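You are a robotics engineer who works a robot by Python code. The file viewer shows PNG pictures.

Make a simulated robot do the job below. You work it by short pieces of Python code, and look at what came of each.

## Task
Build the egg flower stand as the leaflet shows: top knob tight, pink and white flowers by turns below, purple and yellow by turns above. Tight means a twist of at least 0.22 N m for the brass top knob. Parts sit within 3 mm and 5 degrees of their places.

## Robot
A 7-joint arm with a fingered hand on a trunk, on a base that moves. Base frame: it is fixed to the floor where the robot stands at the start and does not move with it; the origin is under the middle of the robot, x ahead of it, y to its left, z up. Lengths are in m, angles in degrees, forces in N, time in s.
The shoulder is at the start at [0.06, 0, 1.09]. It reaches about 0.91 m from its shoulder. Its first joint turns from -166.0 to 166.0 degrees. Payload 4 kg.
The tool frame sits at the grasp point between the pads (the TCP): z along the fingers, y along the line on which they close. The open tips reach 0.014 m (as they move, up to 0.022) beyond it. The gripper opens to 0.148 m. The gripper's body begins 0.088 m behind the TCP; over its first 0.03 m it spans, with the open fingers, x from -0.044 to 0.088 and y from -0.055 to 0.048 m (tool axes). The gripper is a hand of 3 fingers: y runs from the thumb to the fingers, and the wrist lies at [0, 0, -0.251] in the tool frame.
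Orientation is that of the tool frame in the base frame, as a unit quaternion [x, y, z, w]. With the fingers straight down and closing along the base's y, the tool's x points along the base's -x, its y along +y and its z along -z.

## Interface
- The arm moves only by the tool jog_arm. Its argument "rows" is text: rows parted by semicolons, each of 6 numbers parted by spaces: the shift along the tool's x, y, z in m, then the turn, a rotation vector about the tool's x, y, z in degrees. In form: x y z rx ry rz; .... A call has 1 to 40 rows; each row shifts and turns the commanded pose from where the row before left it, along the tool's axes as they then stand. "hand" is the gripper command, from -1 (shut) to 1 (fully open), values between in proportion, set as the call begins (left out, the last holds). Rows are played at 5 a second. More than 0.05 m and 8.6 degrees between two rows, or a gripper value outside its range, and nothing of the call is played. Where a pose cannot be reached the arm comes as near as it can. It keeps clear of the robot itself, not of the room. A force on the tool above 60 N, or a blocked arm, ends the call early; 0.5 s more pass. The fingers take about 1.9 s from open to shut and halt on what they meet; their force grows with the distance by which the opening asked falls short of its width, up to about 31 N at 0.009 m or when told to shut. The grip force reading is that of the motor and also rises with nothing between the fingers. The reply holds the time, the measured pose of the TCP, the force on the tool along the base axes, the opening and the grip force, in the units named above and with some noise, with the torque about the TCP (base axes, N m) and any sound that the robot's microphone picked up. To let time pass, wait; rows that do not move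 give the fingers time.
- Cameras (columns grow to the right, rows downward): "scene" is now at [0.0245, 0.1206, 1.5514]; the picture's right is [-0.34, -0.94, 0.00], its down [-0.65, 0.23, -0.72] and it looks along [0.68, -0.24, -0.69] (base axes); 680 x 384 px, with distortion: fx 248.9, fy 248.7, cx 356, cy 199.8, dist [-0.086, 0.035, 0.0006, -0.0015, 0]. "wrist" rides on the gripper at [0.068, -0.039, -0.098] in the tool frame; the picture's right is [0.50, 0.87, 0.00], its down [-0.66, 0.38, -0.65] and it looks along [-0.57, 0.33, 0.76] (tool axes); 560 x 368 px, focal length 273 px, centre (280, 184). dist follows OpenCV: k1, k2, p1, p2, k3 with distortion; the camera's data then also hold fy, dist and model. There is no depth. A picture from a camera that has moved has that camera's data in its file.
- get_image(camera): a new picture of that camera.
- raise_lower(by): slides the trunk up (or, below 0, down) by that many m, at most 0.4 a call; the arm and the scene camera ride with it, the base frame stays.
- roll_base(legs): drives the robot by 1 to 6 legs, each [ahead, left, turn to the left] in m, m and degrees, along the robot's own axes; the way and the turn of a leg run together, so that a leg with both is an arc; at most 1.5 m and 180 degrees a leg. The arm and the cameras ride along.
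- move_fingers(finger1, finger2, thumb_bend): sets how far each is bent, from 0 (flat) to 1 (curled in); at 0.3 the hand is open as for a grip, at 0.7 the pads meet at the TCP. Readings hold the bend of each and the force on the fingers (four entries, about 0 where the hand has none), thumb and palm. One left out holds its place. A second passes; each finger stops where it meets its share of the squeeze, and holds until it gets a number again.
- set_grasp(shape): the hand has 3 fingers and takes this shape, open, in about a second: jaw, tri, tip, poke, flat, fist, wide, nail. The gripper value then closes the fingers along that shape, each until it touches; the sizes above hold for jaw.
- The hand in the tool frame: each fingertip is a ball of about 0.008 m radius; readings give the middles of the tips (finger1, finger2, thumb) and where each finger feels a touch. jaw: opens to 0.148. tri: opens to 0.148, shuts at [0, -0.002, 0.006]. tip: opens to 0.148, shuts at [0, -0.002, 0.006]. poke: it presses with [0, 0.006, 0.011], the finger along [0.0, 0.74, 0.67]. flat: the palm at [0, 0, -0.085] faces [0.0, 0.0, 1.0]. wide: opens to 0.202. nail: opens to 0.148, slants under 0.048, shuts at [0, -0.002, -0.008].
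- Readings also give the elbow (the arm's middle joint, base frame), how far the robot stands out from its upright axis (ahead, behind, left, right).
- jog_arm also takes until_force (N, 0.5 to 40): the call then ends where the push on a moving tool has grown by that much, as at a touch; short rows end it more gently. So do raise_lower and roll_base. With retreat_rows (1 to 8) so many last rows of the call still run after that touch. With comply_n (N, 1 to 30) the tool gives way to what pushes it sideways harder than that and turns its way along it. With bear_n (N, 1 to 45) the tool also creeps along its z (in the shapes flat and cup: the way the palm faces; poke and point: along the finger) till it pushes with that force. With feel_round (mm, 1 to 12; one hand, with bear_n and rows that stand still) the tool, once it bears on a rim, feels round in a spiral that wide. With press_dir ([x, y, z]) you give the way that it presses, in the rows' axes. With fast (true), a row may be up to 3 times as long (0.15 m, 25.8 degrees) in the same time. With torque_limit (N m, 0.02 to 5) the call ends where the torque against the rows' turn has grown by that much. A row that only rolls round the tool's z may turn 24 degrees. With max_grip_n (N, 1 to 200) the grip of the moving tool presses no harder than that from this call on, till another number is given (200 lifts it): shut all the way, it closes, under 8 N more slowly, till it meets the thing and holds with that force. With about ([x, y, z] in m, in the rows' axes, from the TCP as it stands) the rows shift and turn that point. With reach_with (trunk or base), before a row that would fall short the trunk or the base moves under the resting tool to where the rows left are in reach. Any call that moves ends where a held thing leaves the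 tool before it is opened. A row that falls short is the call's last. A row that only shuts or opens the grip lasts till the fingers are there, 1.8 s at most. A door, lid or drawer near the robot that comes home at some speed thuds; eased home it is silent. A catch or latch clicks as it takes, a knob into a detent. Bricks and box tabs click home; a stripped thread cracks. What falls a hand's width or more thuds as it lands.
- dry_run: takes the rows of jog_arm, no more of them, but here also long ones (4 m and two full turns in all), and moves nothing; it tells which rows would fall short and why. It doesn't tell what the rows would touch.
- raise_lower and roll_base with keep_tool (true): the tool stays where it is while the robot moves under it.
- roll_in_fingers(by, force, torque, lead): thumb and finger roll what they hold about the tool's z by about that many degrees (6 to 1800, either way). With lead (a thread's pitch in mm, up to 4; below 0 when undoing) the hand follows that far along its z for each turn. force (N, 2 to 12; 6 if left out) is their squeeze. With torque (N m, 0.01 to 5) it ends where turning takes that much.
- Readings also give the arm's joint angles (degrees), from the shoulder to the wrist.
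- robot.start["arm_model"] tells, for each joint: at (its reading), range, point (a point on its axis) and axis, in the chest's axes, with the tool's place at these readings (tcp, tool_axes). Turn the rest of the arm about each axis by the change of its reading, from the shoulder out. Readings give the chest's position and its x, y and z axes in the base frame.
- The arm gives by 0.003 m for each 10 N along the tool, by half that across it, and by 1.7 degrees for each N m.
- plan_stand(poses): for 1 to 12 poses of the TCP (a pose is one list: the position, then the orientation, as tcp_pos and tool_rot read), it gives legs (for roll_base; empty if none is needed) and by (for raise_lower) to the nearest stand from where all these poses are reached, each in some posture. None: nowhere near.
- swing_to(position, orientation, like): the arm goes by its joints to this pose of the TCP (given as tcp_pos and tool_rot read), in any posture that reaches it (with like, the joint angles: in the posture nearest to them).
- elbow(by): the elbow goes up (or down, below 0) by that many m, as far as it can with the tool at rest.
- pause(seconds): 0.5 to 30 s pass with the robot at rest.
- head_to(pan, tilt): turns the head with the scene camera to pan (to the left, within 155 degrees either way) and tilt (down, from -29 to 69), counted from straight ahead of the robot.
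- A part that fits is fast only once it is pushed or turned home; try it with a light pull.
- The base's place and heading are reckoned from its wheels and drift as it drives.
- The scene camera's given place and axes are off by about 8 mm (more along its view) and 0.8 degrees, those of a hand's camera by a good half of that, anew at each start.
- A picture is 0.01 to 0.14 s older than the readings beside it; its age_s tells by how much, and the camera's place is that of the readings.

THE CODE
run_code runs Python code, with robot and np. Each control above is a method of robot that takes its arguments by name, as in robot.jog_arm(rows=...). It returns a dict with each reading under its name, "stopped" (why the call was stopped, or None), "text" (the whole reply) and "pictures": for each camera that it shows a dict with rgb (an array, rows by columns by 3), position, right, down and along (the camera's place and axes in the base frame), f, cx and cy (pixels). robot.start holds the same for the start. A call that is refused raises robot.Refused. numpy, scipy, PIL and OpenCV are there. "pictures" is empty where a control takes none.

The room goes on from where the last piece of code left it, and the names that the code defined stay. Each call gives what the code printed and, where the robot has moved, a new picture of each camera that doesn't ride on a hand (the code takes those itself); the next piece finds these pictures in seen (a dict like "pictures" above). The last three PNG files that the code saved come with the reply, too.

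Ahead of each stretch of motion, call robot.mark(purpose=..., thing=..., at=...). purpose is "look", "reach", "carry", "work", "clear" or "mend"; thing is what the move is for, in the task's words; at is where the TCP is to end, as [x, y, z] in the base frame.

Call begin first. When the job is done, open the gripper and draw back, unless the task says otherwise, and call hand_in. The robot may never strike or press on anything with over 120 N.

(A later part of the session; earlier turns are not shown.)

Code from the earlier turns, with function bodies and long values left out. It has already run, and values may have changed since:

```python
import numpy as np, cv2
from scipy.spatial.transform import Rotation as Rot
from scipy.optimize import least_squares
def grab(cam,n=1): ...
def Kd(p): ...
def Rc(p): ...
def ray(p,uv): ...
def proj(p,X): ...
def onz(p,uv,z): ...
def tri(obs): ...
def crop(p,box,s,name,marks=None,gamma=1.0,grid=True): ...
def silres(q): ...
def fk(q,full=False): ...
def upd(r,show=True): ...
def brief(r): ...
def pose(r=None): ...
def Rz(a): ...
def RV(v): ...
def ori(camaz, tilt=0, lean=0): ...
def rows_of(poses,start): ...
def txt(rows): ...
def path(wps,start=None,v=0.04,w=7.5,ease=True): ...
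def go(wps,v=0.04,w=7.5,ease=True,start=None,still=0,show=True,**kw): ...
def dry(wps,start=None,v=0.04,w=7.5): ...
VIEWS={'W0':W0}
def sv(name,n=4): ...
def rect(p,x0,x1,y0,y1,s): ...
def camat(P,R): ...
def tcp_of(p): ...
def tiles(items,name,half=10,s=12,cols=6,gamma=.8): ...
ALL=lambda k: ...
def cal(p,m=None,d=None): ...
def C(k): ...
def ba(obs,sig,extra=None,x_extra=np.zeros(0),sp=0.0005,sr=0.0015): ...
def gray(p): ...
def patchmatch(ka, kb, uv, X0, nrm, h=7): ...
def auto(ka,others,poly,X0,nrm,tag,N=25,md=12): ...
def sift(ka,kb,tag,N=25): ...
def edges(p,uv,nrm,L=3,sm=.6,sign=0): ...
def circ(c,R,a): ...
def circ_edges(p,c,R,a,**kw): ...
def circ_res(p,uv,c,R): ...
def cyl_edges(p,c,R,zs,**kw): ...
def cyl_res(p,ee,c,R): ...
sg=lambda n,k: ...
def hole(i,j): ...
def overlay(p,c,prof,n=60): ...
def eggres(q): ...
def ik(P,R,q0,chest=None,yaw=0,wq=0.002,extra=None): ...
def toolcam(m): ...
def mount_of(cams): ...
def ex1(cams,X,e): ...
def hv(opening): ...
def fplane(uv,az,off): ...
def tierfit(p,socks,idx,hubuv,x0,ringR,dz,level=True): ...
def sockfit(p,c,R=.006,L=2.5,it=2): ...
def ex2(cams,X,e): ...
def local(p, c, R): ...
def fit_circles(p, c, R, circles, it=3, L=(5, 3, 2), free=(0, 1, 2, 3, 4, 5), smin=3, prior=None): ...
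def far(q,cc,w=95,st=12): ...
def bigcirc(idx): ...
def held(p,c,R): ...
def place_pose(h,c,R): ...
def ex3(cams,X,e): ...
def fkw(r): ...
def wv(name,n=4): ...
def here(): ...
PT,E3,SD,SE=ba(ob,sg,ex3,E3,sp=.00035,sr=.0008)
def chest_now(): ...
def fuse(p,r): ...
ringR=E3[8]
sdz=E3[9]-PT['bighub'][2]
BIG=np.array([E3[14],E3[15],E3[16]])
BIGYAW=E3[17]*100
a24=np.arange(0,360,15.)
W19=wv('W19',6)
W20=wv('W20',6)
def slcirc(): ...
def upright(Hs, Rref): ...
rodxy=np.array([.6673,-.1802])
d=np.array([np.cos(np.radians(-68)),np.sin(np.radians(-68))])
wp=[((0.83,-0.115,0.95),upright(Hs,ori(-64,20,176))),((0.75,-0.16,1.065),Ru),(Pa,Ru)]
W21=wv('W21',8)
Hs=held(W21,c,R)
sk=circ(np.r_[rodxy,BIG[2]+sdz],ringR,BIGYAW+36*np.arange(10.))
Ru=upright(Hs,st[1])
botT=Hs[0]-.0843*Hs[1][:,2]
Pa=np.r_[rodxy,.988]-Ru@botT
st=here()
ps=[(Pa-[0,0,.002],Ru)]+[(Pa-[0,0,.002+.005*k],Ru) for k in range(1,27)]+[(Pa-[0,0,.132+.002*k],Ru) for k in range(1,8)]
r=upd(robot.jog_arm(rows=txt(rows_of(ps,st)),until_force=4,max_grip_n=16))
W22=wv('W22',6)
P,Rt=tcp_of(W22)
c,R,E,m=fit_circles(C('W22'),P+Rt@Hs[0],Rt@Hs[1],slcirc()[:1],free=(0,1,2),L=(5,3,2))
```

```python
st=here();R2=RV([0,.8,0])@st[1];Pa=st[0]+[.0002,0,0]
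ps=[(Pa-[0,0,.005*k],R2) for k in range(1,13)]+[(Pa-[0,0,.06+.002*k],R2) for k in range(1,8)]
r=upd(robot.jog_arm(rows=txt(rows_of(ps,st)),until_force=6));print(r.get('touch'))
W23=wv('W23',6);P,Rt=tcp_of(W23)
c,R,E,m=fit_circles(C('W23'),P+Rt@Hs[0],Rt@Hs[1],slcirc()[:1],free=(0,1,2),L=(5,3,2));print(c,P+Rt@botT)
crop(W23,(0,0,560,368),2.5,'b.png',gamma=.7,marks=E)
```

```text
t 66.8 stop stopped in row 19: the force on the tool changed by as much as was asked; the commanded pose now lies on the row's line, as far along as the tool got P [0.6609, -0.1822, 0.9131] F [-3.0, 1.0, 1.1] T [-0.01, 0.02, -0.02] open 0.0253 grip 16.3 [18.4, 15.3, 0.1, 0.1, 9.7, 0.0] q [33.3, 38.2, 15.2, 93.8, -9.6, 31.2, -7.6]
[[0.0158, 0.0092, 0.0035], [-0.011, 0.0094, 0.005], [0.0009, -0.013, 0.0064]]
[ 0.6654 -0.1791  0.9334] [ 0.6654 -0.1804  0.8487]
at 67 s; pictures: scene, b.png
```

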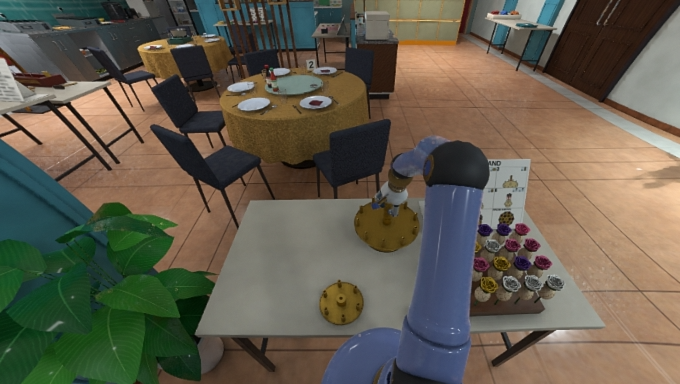

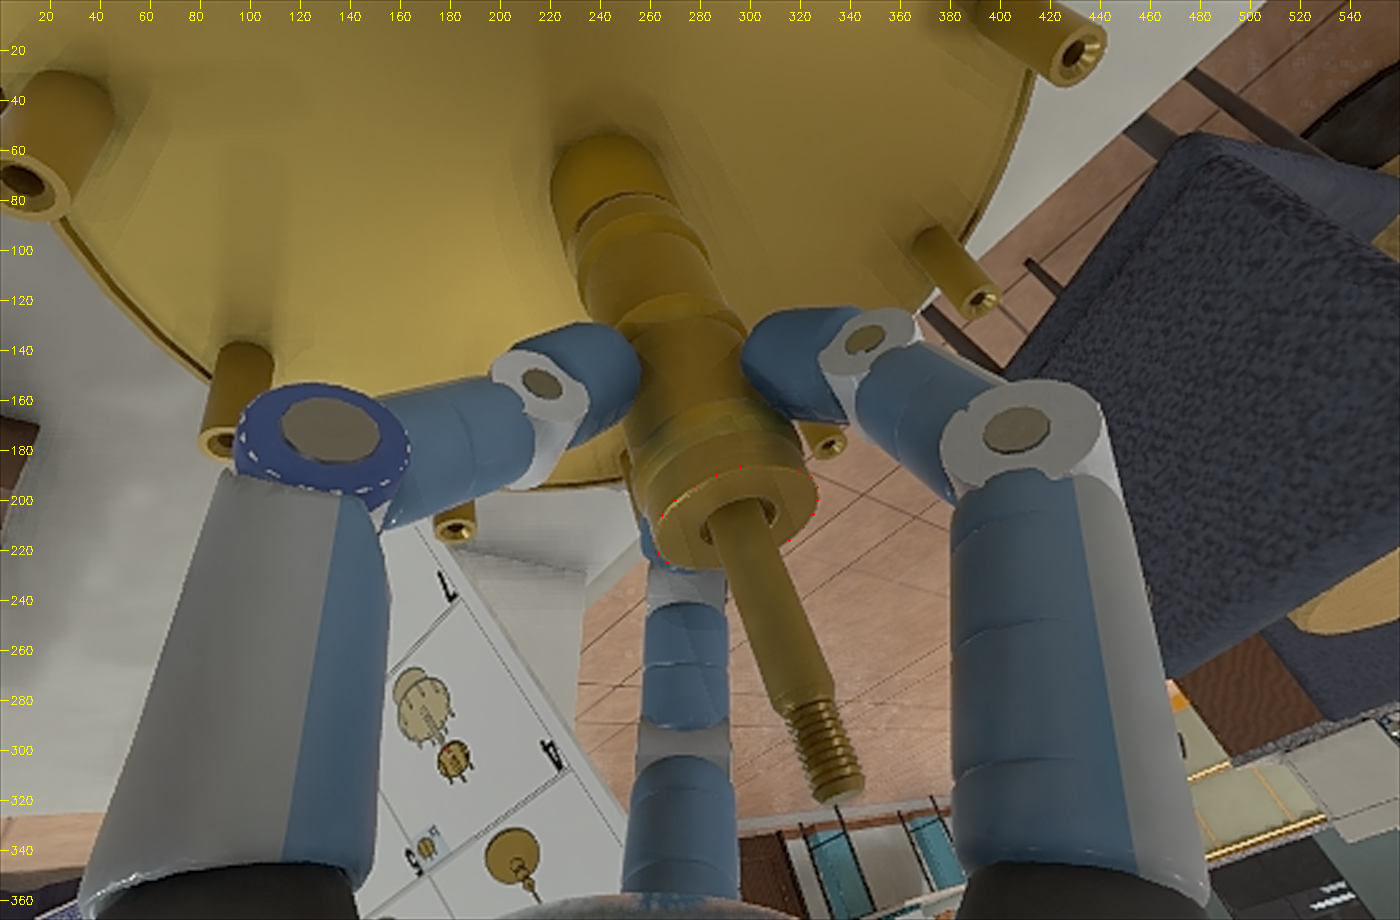

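```python
robot.mark(purpose='clear',thing='sleeve',at=[0.62,-0.175,0.97])
st=here()
r=upd(robot.jog_arm(rows=txt(np.zeros((2,6))),hand=hv(.056)));print(r['fingertips'])
sm=PT['smallhub']+[.0012,.0003,.0004]
Rv=ori(18.7)
robot.mark(purpose='reach',thing='small tier',at=[float(v) for v in sm])
st=here()
wp=[(st[0]+[-.04,.005,.05],st[1]),((0.56,-0.10,0.975),ori(-45,14,172)),((0.46,0.06,0.90),ori(12,2,172)),(sm+[0,0,.075],Rv)]
r=go(wp,start=st,v=.04,still=1);print(r['fingertips'])
W24=wv('W24',8)
smk=circ(sm+[0,0,sdz],.06,-11.3+60*np.arange(6.))
crop(W24,(0,0,560,368),2.5,'b.png',gamma=.7,marks=proj(C('W24'),np.r_[smk,[sm]]))
```

```text
t 68.4 stop None P [0.6629, -0.1832, 0.913] F [0.5, 1.1, 0.8] T [-0.02, -0.01, 0.01] open 0.0566 grip 0.1 [0.0, 0.1, 0.0, 0.0, 0.0, 0.0] q [33.3, 38.2, 15.2, 93.8, -9.5, 31.1, -7.6]
[[0.0312, 0.0182, 0.0057], [-0.0306, 0.0171, 0.0064], [0.0005, -0.0358, 0.0063]]
t 72.0 stop None P [0.449, 0.0783, 0.8485] F [-0.1, 0.0, -0.2] T [0.03, 0.01, 0.03] open 0.0566 grip 0.0 [0.1, 0.0, 0.0, 0.0, 0.1, 0.0] q [17.6, 27.6, 30.8, 132.1, -30.4, 27.4, -41.0]
   err mm [-0.7563  0.935  -0.0483] deg [0.1592 0.445  0.278 ]
[[0.0312, 0.0182, 0.0057], [-0.0306, 0.0171, 0.0064], [0.0005, -0.0358, 0.0063]]
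at 72 s; pictures: scene, b.png
```

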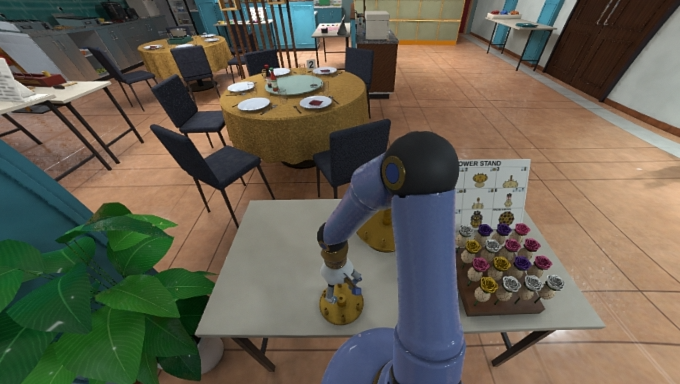

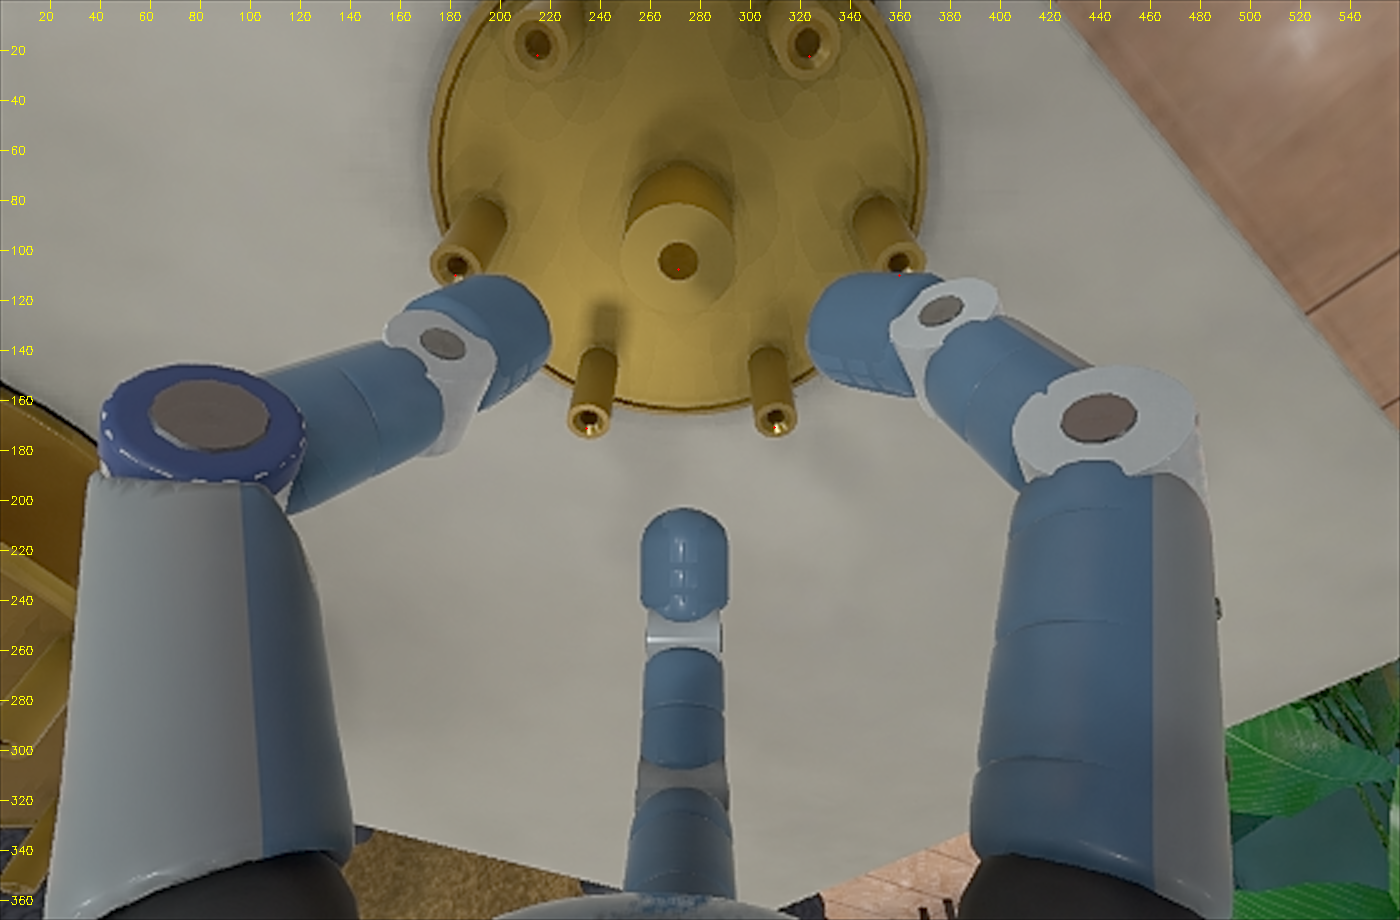

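```python
def smcirc(rr=.06,idx=range(6)): return [((0,0,0),.0054,np.arange(0,360,20.)),((0,0,0),.0158,np.arange(0,360,12.))]+[(circ([0,0,sdz],rr,np.array([60.*i]))[0],.0047,a24) for i in idx]
c0=onz(C('W24'),(271.3,104.2),sm[2])
X=onz(C('W24'),[(235.8,167.6),(310.2,167.4),(360.3,105.5),(322.6,19),(215.2,19.5),(182.3,106)],sm[2]+sdz);print(c0,X.mean(0),np.linalg.norm(X-X.mean(0),axis=1),np.degrees(np.arctan2(*(X-X.mean(0))[:,1::-1].T)))
smR=np.linalg.norm(X-X.mean(0),axis=1).mean()
c,R,E,m=fit_circles(C('W24'),c0,Rz(-11.3),smcirc(smR),free=(0,1,2,5),L=(2,1.5,1.5));print(c,Rot.from_matrix(R).as_rotvec(degrees=True),m)
crop(W24,(165,0,380,185),6,'a.png',gamma=.7,marks=E)
sm2=np.r_[(c0[:2]+c[:2])/2,sm[2]];smRot=R
Pg=sm2+[0,0,-.007]
r=go([(Pg,Rv)],start=here(),v=.02)
r=upd(robot.jog_arm(rows=txt(np.zeros((4,6))),hand=-1,max_grip_n=12));print(r['fingertips'],r.get('touch'))
W25=wv('W25',6);print(tcp_of(W25)[0]-Pg)
crop(W25,(0,0,560,368),2.5,'b.png',gamma=.7)
```

```text
[0.4474 0.077  0.7735] [0.4473 0.0771 0.7772] [0.0589 0.0594 0.0596 0.0586 0.0588 0.0595] [ -10.783    49.0023  109.3731  169.1307 -130.5827  -71.6074]
[0.4468 0.0766 0.7754] [  0.       0.     -10.9616] 0.19583814853533688
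t 73.7 stop None P [0.4475, 0.0779, 0.7657] F [0.2, 0.8, 0.4] T [-0.03, -0.01, -0.03] open 0.0566 grip 0.0 [0.0, 0.0, 0.1, 0.0, 0.0, 0.0] q [3.2, 39.8, 14.2, 131.0, -42.4, 13.4, -29.4]
   err mm [ 0.4002  1.1133 -0.8483] deg [0.1253 0.1028 0.0499]
t 76.4 stop None P [0.4476, 0.0776, 0.7657] F [-0.3, -0.4, 0.2] T [0.0, 0.02, -0.03] open 0.028 grip 10.7 [8.2, 8.3, 0.0, 0.1, 8.2, 0.1] q [3.0, 39.8, 14.0, 131.1, -42.4, 13.3, -29.2]
[[0.0165, 0.0101, 0.0043], [-0.0182, 0.0112, 0.0054], [-0.0006, -0.0206, 0.0055]] [[0.0114, 0.0079, 0.005], [-0.0134, 0.0091, 0.0046], [-0.0014, -0.0164, 0.0058]]
[ 0.0005  0.0003 -0.    ]
at 76 s; pictures: scene, a.png, b.png
```

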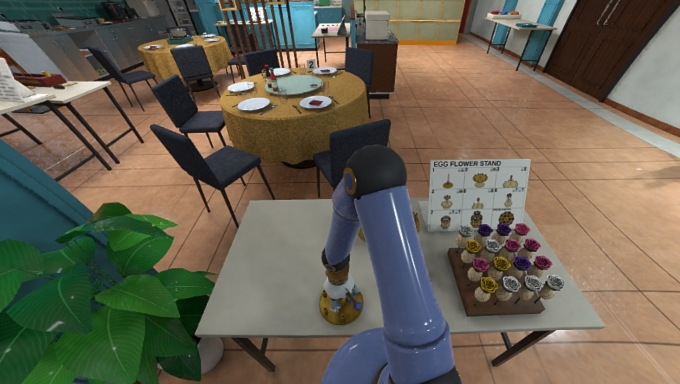

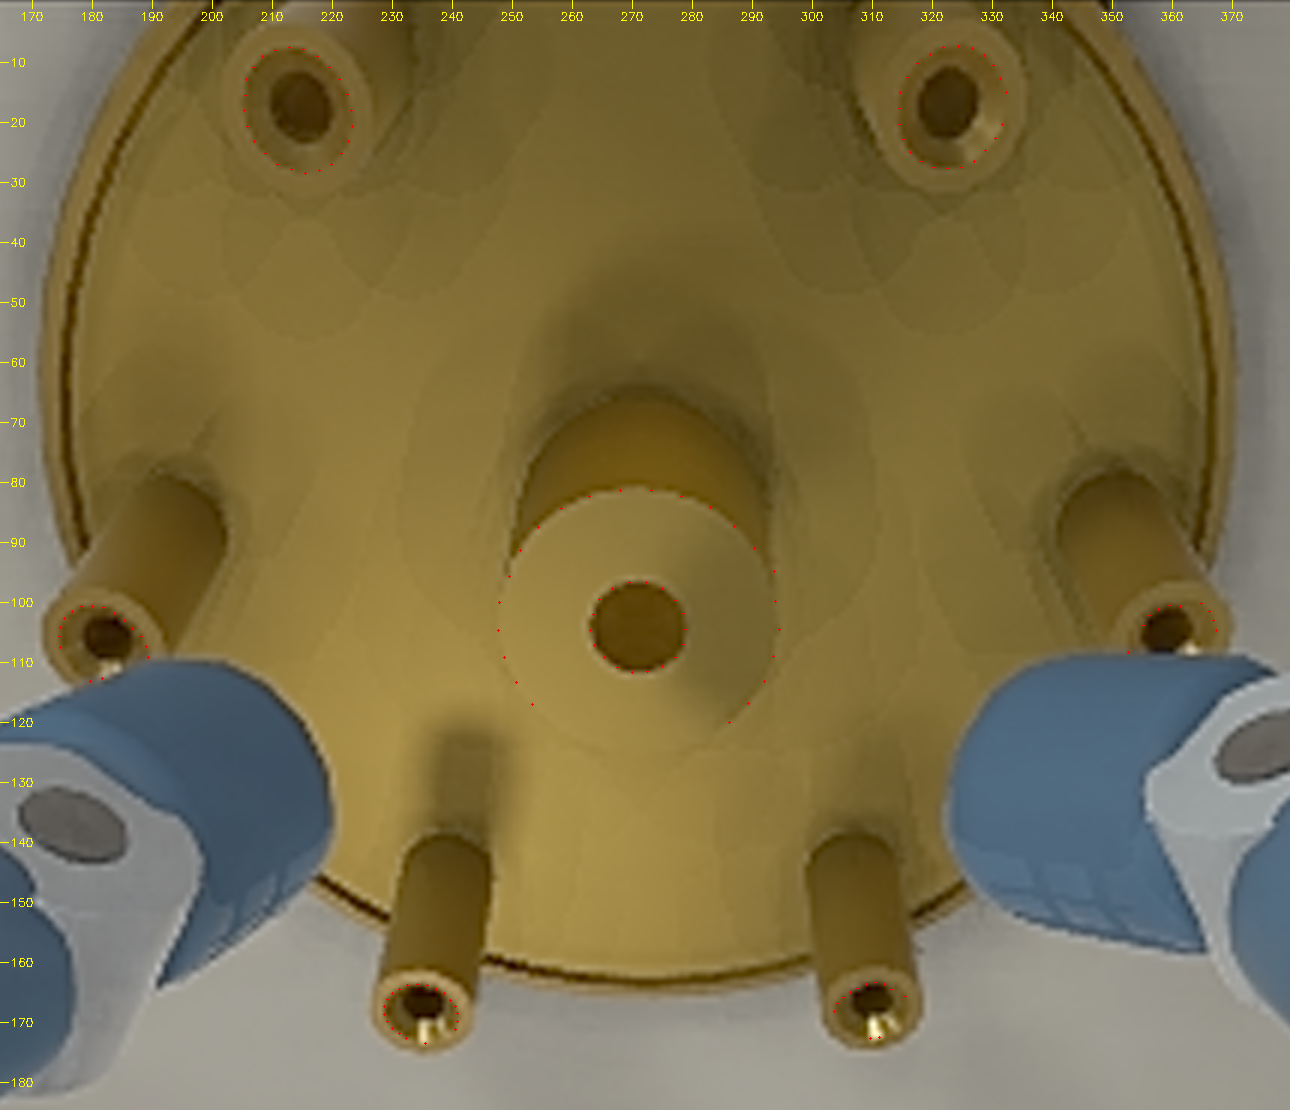

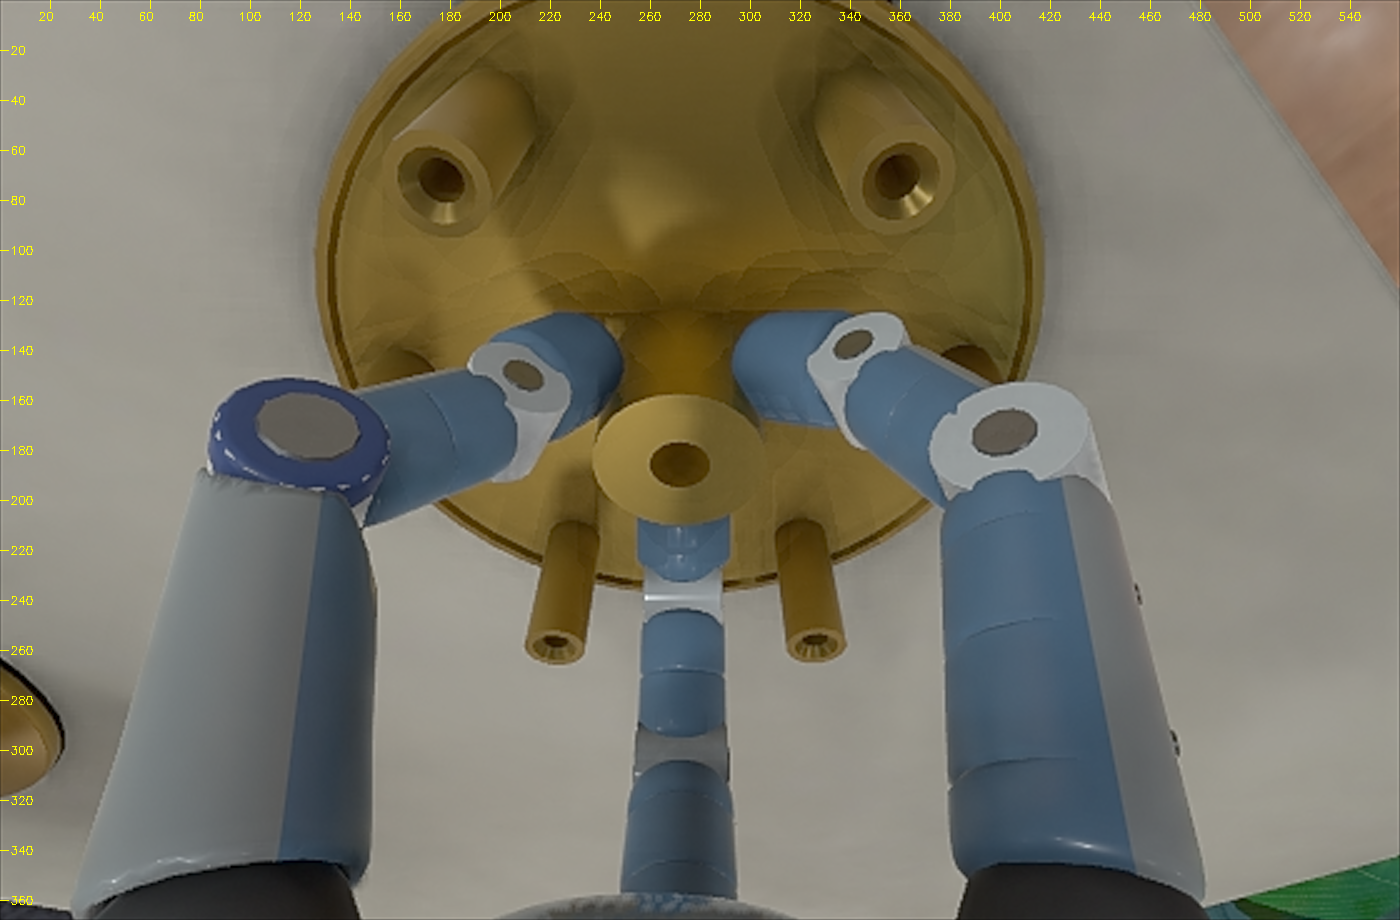

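```python
def bigfun(idx): return [(circ([0,0,sdz],ringR,np.array([36.*i]))[0],.0047,a24) for i in idx]
for k,idx in (('W22',[0,-3,-4]),('W23',[1,0,-1,-3,-5])):
    pp=proj(C(k),circ(np.r_[rodxy,BIG[2]+sdz],ringR,BIGYAW+36*np.arange(-5,5.)));vis=[i-5 for i,u in enumerate(pp) if 5<u[0]<555 and 5<u[1]<300]
    c,R,E,m=fit_circles(C(k),np.r_[rodxy,BIG[2]],Rz(BIGYAW),bigfun(vis),free=(0,1,2,5),L=(2.5,1.5,1.5));print(k,vis,c,Rot.from_matrix(R).as_rotvec(degrees=True),m)
BIGYAW=Rot.from_matrix(R).as_rotvec(degrees=True)[2]
c,R,E,m=fit_circles(C('W25'),sm2,smRot,smcirc(smR,(0,1,3,4)),L=(4,2,1.5));print(c,Rot.from_matrix(R).as_rotvec(degrees=True),m)
Hm=held(W25,c,R);print(Hm[0])
SMYAW=BIGYAW+72-60
Pe,Re=place_pose(Hm,np.r_[rodxy,1.024],Rz(SMYAW))
robot.mark(purpose='carry',thing='small tier',at=[float(Pe[0]),float(Pe[1]),0.96])
st=here()
wp=[(st[0]+[0.005,0,.07],st[1]),((0.55,-0.03,0.985),ori(33)),(Pe+[-.03,.035,.012],Re),(Pe,Re)]
dry(wp,start=st)
r=go(wp,start=st,v=.035,still=2);print(r.get('mean force'))
W26=wv('W26',8);P,Rt=tcp_of(W26)
c,R,E,m=fit_circles(C('W26'),P+Rt@Hm[0],Rt@Hm[1],smcirc(smR,(0,1,3,4)),L=(4,2,1.5));print(c,Rot.from_matrix(R).as_rotvec(degrees=True),m)
Hm=held(W26,c,R);print(Hm[0],'bottom',c-.034*R[:,2])
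crop(W26,(0,0,560,368),2.5,'b.png',gamma=.7,marks=E)
```

```text
W22 [-5, -4, -3, -2, -1, 0] [ 0.6679 -0.18    0.848 ] [0.     0.     5.7023] 0.5308171093986521
W23 [-5, -4, -3, -2, -1, 0, 1] [ 0.666  -0.1811  0.8492] [0.     0.     5.0862] 0.3588340836512975
[0.4466 0.0774 0.7744] [  0.0989  -0.089  -10.8575] 0.2108843237900369
[ 0.001   0.0001 -0.0079]
13 every row is in reach
fingertips at the last pose, as now bent (base frame): [[0.648, -0.176, 1.012], [0.682, -0.165, 1.012], [0.673, -0.2, 1.012]]
t 80.2 stop None P [0.6668, -0.1813, 1.0163] F [-0.7, 0.0, -3.7] T [-0.04, 0.03, -0.01] open 0.0278 grip 11.8 [10.6, 11.9, 0.0, 0.1, 8.2, 0.1] q [39.7, 48.6, 40.4, 60.3, -29.8, 80.0, -111.2]
   err mm [-1.5137 -1.2426  0.1705] deg [-0.1026 -0.1443 -0.3272]
[0.33, 0.08, -3.02]
[ 0.6665 -0.1787  1.0236] [ 0.0335 -1.796  17.5832] 0.23178822412104816
[-0.0003  0.0019 -0.0063] bottom [ 0.6676 -0.1786  0.9896]
at 80 s; pictures: scene, b.png
```

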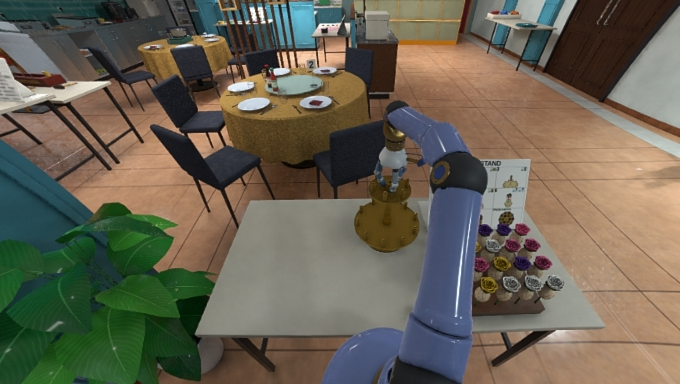

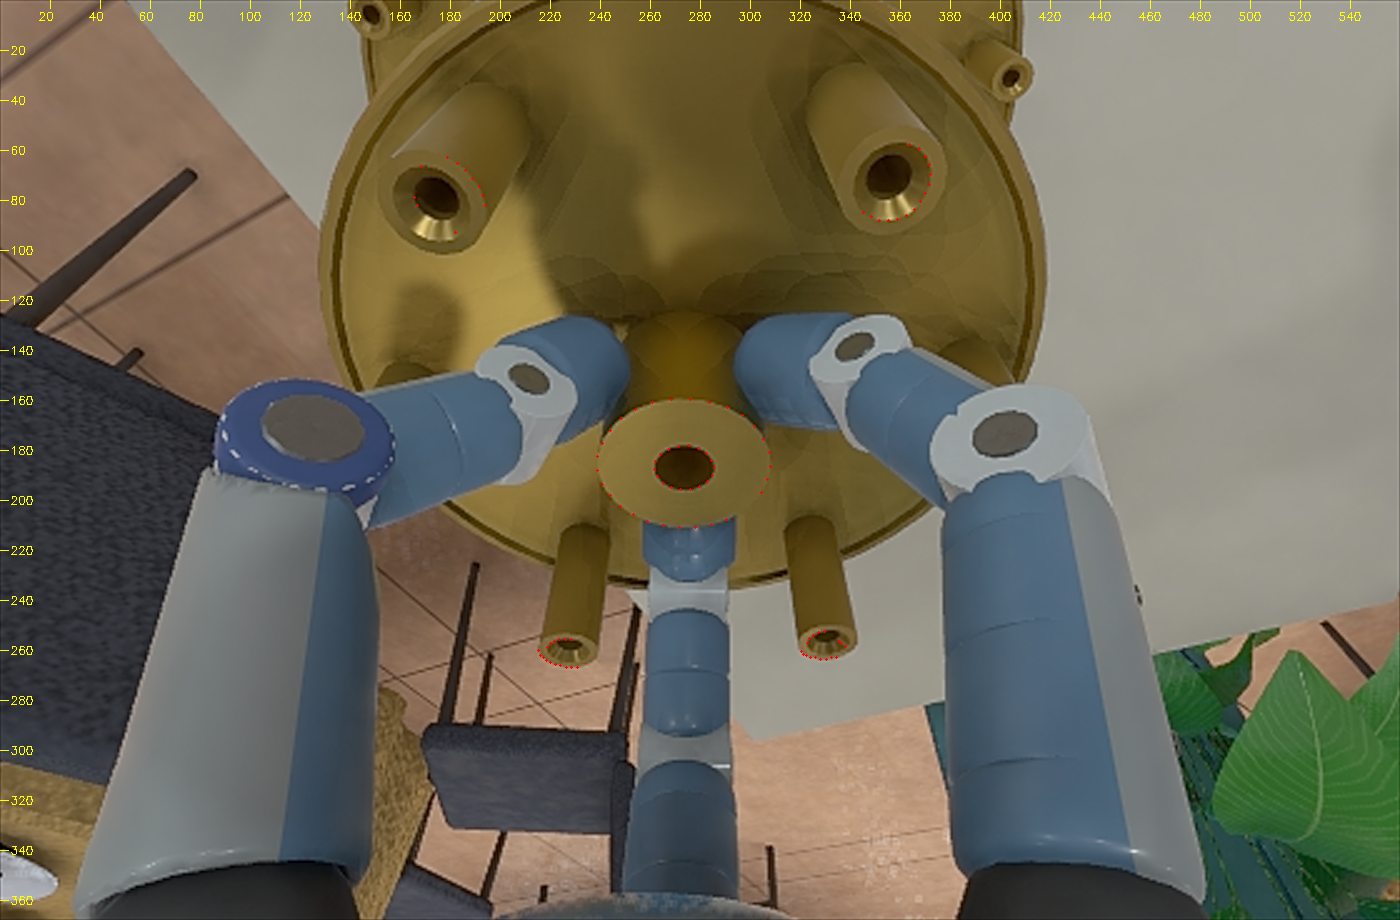

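```python
def pnp(p,obj,uv,c,R):
    s=least_squares(lambda x:(proj(p,c+x[:3]+obj@(Rot.from_rotvec(x[3:]*10).as_matrix()@R).T)-np.array(uv)).ravel(),np.zeros(6),x_scale=1e-3)
    return c+s.x[:3],Rot.from_rotvec(s.x[3:]*10).as_matrix()@R,np.abs(s.fun).max()
obj=np.r_[circ([0,0,sdz],smR,60.*np.array([0,1,3,4])),[[0,0,0]]]
c,R,e=pnp(C('W26'),obj,[(227.7,259.7),(331.2,256.5),(355.3,72.3),(175.2,81),(273.9,187)],c,R);print(c,Rot.from_matrix(R).as_rotvec(degrees=True),e)
c,R,E,m=fit_circles(C('W26'),c,R,smcirc(smR,(0,1,3,4)),L=(1.5,1.2,1.2));print(c,Rot.from_matrix(R).as_rotvec(degrees=True),m)
Hm=held(W26,c,R);print(Hm[0],'bottom',c-.034*R[:,2])
crop(W26,(140,30,420,290),4,'a.png',gamma=.7,marks=E)
rodxy=np.array([.6667,-.1803])
Pe,Re=place_pose(Hm,np.r_[rodxy,1.019],Rz(SMYAW));st=here()
ps=[(Pe,Re)]+[(Pe-[0,0,.004*k],Re) for k in range(1,12)]+[(Pe-[0,0,.044+.002*k],Re) for k in range(1,7)]
r=upd(robot.jog_arm(rows=txt(rows_of(ps,st)),until_force=5))
W27=wv('W27',6);P,Rt=tcp_of(W27);print(P+Rt@Hm[0])
crop(W27,(0,0,560,368),2.5,'b.png',gamma=.7)
```

```text
[ 0.6661 -0.1788  1.0238] [-0.1726 -0.4862 19.0207] 0.2909699321925814
[ 0.6658 -0.1794  1.0249] [-0.7665  0.049  18.9061] 0.17562457322046582
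[ 0.0005  0.0014 -0.0076] bottom [ 0.6659 -0.1799  0.9909]
t 82.4 stop stopped in row 8: the force on the tool changed by as much as was asked; the commanded pose now lies on the row's line, as far along as the tool got P [0.6675, -0.1811, 0.9895] F [-2.8, -0.5, -3.8] T [0.0, 0.03, 0.04] open 0.0279 grip 12.0 [11.4, 11.3, 0.0, 0.0, 8.5, 0.0] q [39.8, 50.3, 39.4, 62.1, -29.7, 77.1, -109.5]
[ 0.6665 -0.1804  0.9971]
at 82 s; pictures: scene, a.png, b.png
```

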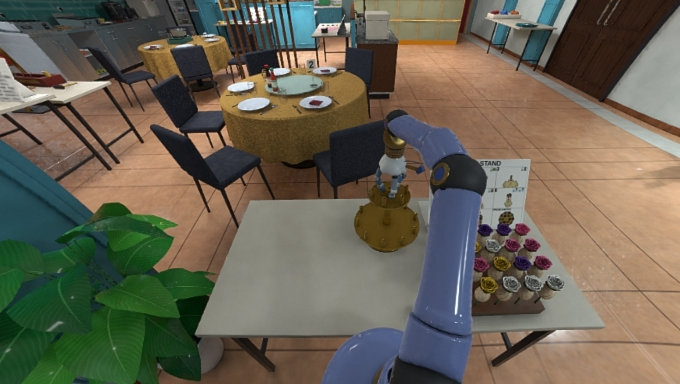

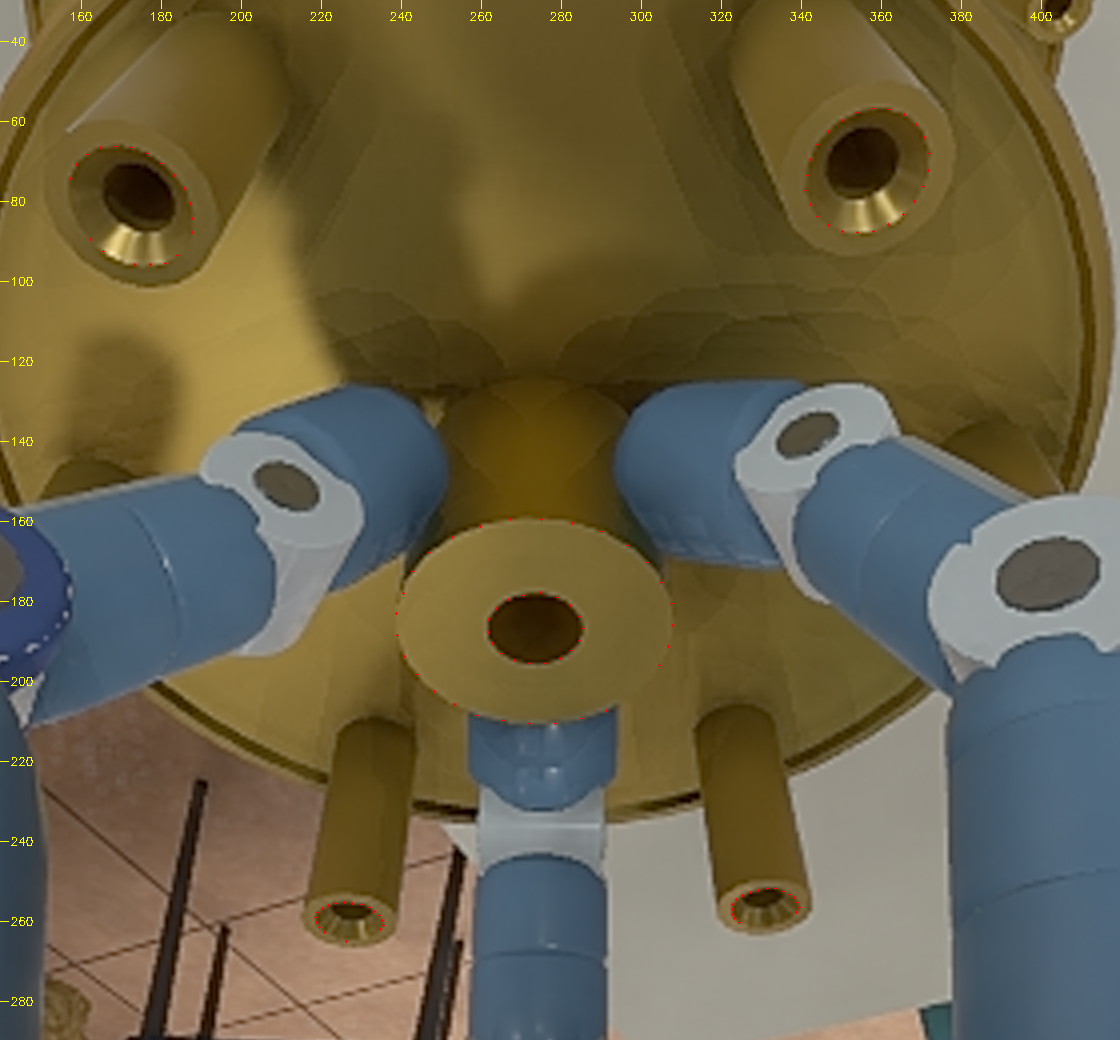

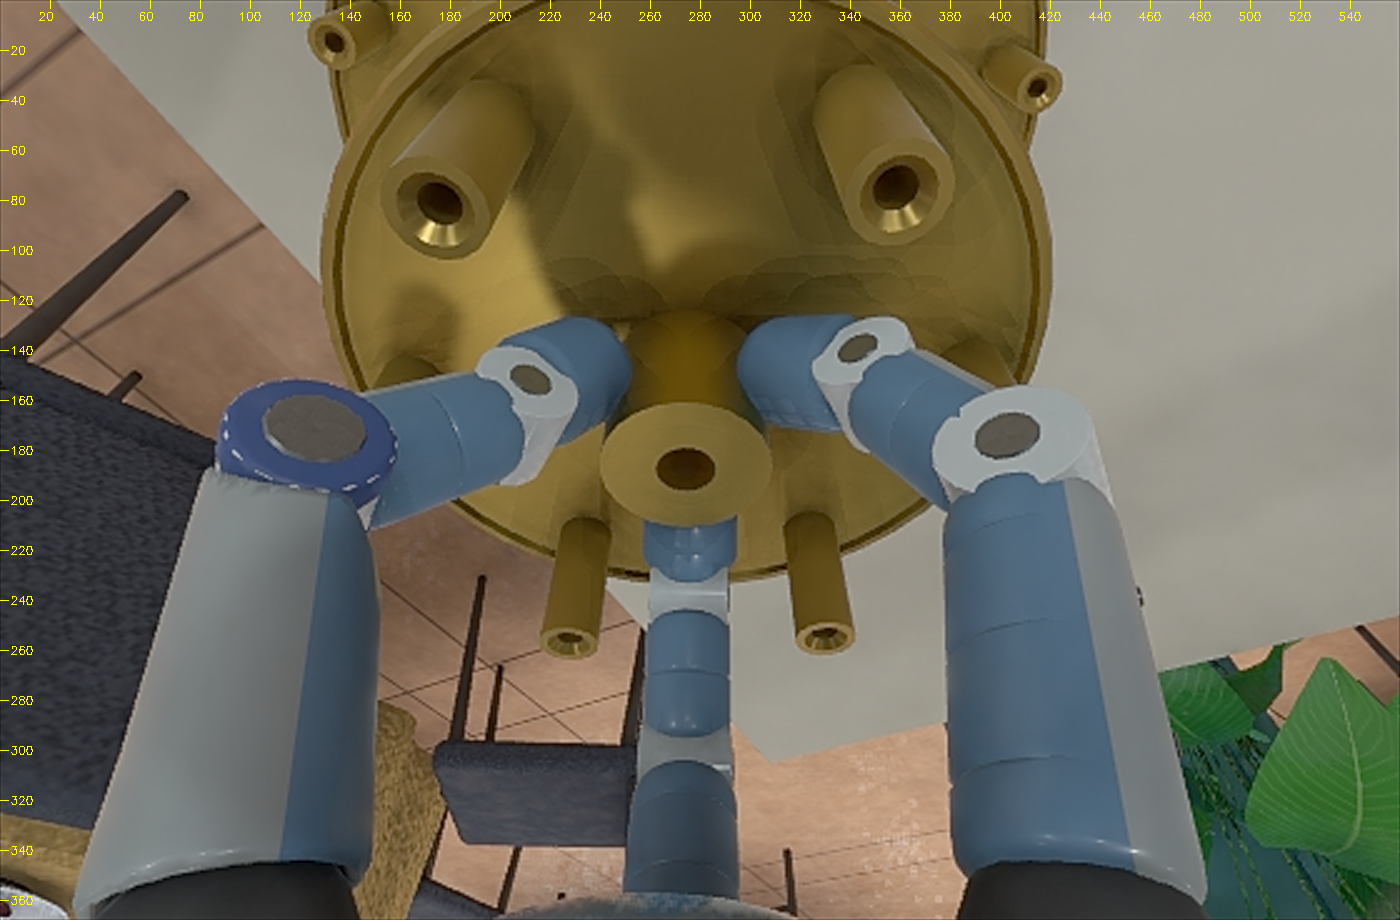

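```python
st=here();Pa=st[0]+[-.0013,-.0002,0]
ps=[(Pa-[0,0,.001],st[1])]+[(Pa-[0,0,.001+.004*k],st[1]) for k in range(1,7)]+[(Pa-[0,0,.025+.0018*k],st[1]) for k in range(1,7)]
r=upd(robot.jog_arm(rows=txt(rows_of(ps,st)),until_force=5))
W28=wv('W28',6);P,Rt=tcp_of(W28);print(P+Rt@Hm[0])
crop(W28,(0,0,560,368),2.5,'b.png',gamma=.7)
```

```text
t 85.5 stop stopped in row 13: the force on the tool changed by as much as was asked; the commanded pose now lies on the row's line, as far along as the tool got P [0.6659, -0.1832, 0.9598] F [-1.4, -1.8, -0.2] T [0.03, 0.02, -0.03] open 0.0274 grip 12.6 [10.9, 12.1, 0.0, 0.1, 8.9, 0.0] q [40.1, 51.6, 38.5, 65.1, -30.3, 72.9, -108.9]
[ 0.6658 -0.1818  0.9678]
at 85 s; pictures: scene, b.png
```

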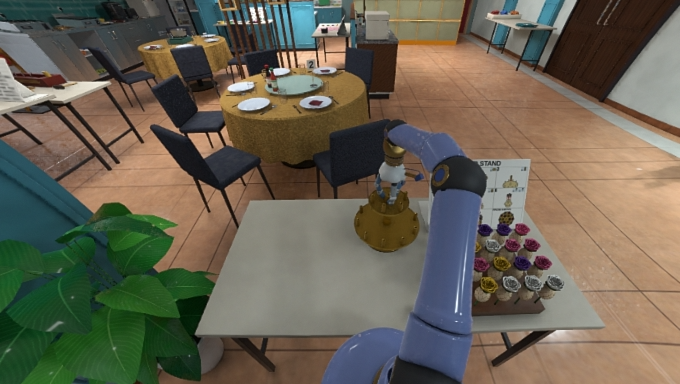

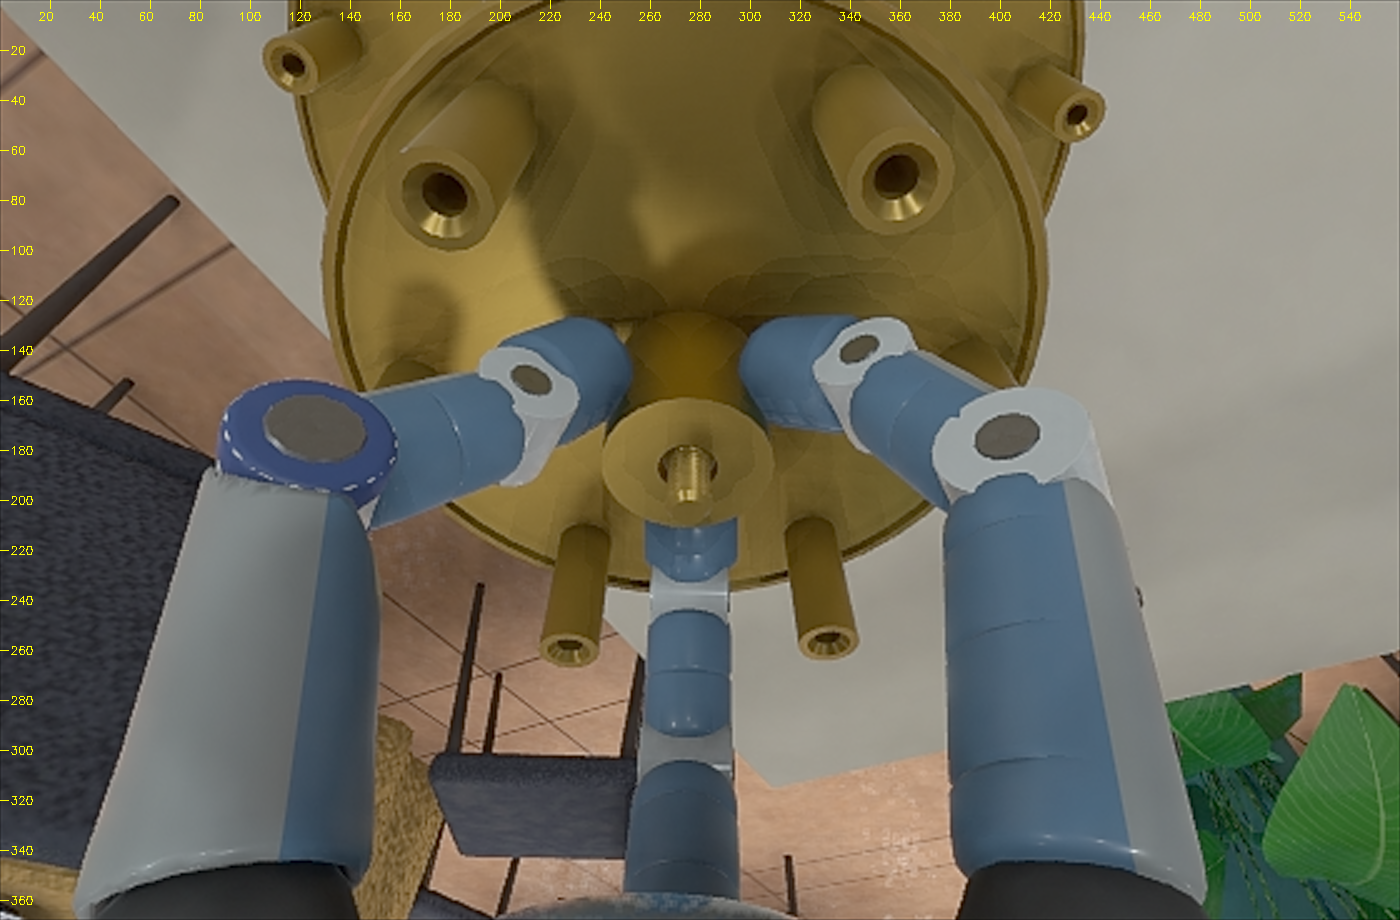

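```python
c,R,E,m=fit_circles(C('W28'),P+Rt@Hm[0],Rt@Hm[1],smcirc(smR,(0,1,3,4)),L=(3,1.5,1.2));print(c,Rot.from_matrix(R).as_rotvec(degrees=True),m)
X=onz(C('W28'),[(117.3,26.2),(430.8,46.3)],BIG[2]+sdz);print(X,np.linalg.norm((X-c)[:,:2],axis=1),np.degrees(np.arctan2(*(X-c)[:,1::-1].T)))
robot.mark(purpose='clear',thing='small tier',at=[0.666,-0.182,1.02])
r=upd(robot.jog_arm(rows=txt(np.zeros((2,6))),hand=hv(.056)));print(r['fingertips'])
W29=wv('W29',6)
r=upd(robot.raise_lower(by=0.06));print(r['text'])
W30=wv('W30',8);S30=sv('S30',6);print(W30['dfk'],chest_now())
crop(W30,(0,0,560,368),2.5,'b.png',gamma=.7)
kn=np.array([.3237+.001,-.1388,.787])
st=here()
for az in (60,75):
    dry([((0.55,-0.17,1.02),ori(55)),((0.37,-0.14,0.92),ori(az)),(kn+[0,0,.06],ori(az)),(kn+[0,0,-.02],ori(az))],start=st)
```

```text
[ 0.6653 -0.1814  0.9679] [ 0.0051 -0.0634 16.9043] 0.19028573766333445
[[ 0.7102 -0.2857  0.8519]
 [ 0.567  -0.1238  0.8519]] [0.1135 0.1139] [-66.686  149.6132]
t 87.0 stop None P [0.6658, -0.1811, 0.9601] F [-0.3, -0.2, -0.9] T [0.0, 0.02, 0.01] open 0.0563 grip 0.1 [0.1, 0.0, 0.0, 0.1, 0.1, 0.0] q [40.1, 51.5, 38.5, 65.4, -30.3, 72.8, -108.7]
[[0.0321, 0.0181, 0.0061], [-0.0309, 0.0177, 0.0062], [-0.0001, -0.0359, 0.0052]]
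t 88.3 stop None P [0.6673, -0.1806, 1.0202] F [-0.5, 0.0, -0.1] T [0.0, 0.01, -0.03] open 0.0563 grip 0.1 [0.0, 0.1, 0.1, 0.1, 0.1, 0.0] q [40.3, 51.8, 39.0, 65.3, -30.8, 72.8, -108.5]
time: 88.3
tcp_pos: [0.6673, -0.1806, 1.0202]
tool_rot: [-0.128, 0.992, 0.005, 0.002]
ft_force: [-0.5, 0.0, -0.1]
wrist_torque: [0.0, 0.01, -0.03]
opening: 0.0563
finger_force: 0.1
shape: jaw
bend: [0.55, 0.55, 0.55]
finger forces: [0.0, 0.1, 0.1, 0.1, 0.1, 0.0]
fingertips: [[0.0321, 0.0181, 0.0061], [-0.0309, 0.0177, 0.0062], [-0.0001, -0.0359, 0.0052]]
joint angles: [40.3, 51.8, 39.0, 65.3, -30.8, 72.8, -108.5]
elbow: [0.3499, -0.1437, 1.3373]
trunk travel left (down, up): [-0.585, 0.005]
robot x, y, heading: [0.063, 0.0246, 0.2]
stands out: [0.664, 0.328, 0.315, 0.282]
chest position: [0.0603, 0.0205, 1.1504]
chest axes: [[1.0, 0.0001, -0.0001], [-0.0001, 1.0, 0.0], [0.0001, 0.0, 1.0]]
head pan, tilt: [-19.7, 43.8]
[0.153  0.1133 0.2138] (array([0.0604, 0.0207, 1.1508]), array([[ 1.    , -0.0002,  0.0001],
       [ 0.0002,  1.    , -0.0001],
       [-0.0001,  0.0001,  1.    ]]))
13 every row is in reach
fingertips at the last pose, as now bent (base frame): [[0.289, -0.137, 0.759], [0.343, -0.106, 0.76], [0.343, -0.168, 0.76]]
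13 every row is in reach
fingertips at the last pose, as now bent (base frame): [[0.291, -0.146, 0.759], [0.335, -0.102, 0.76], [0.351, -0.163, 0.76]]
at 88 s; pictures: scene, b.png
```

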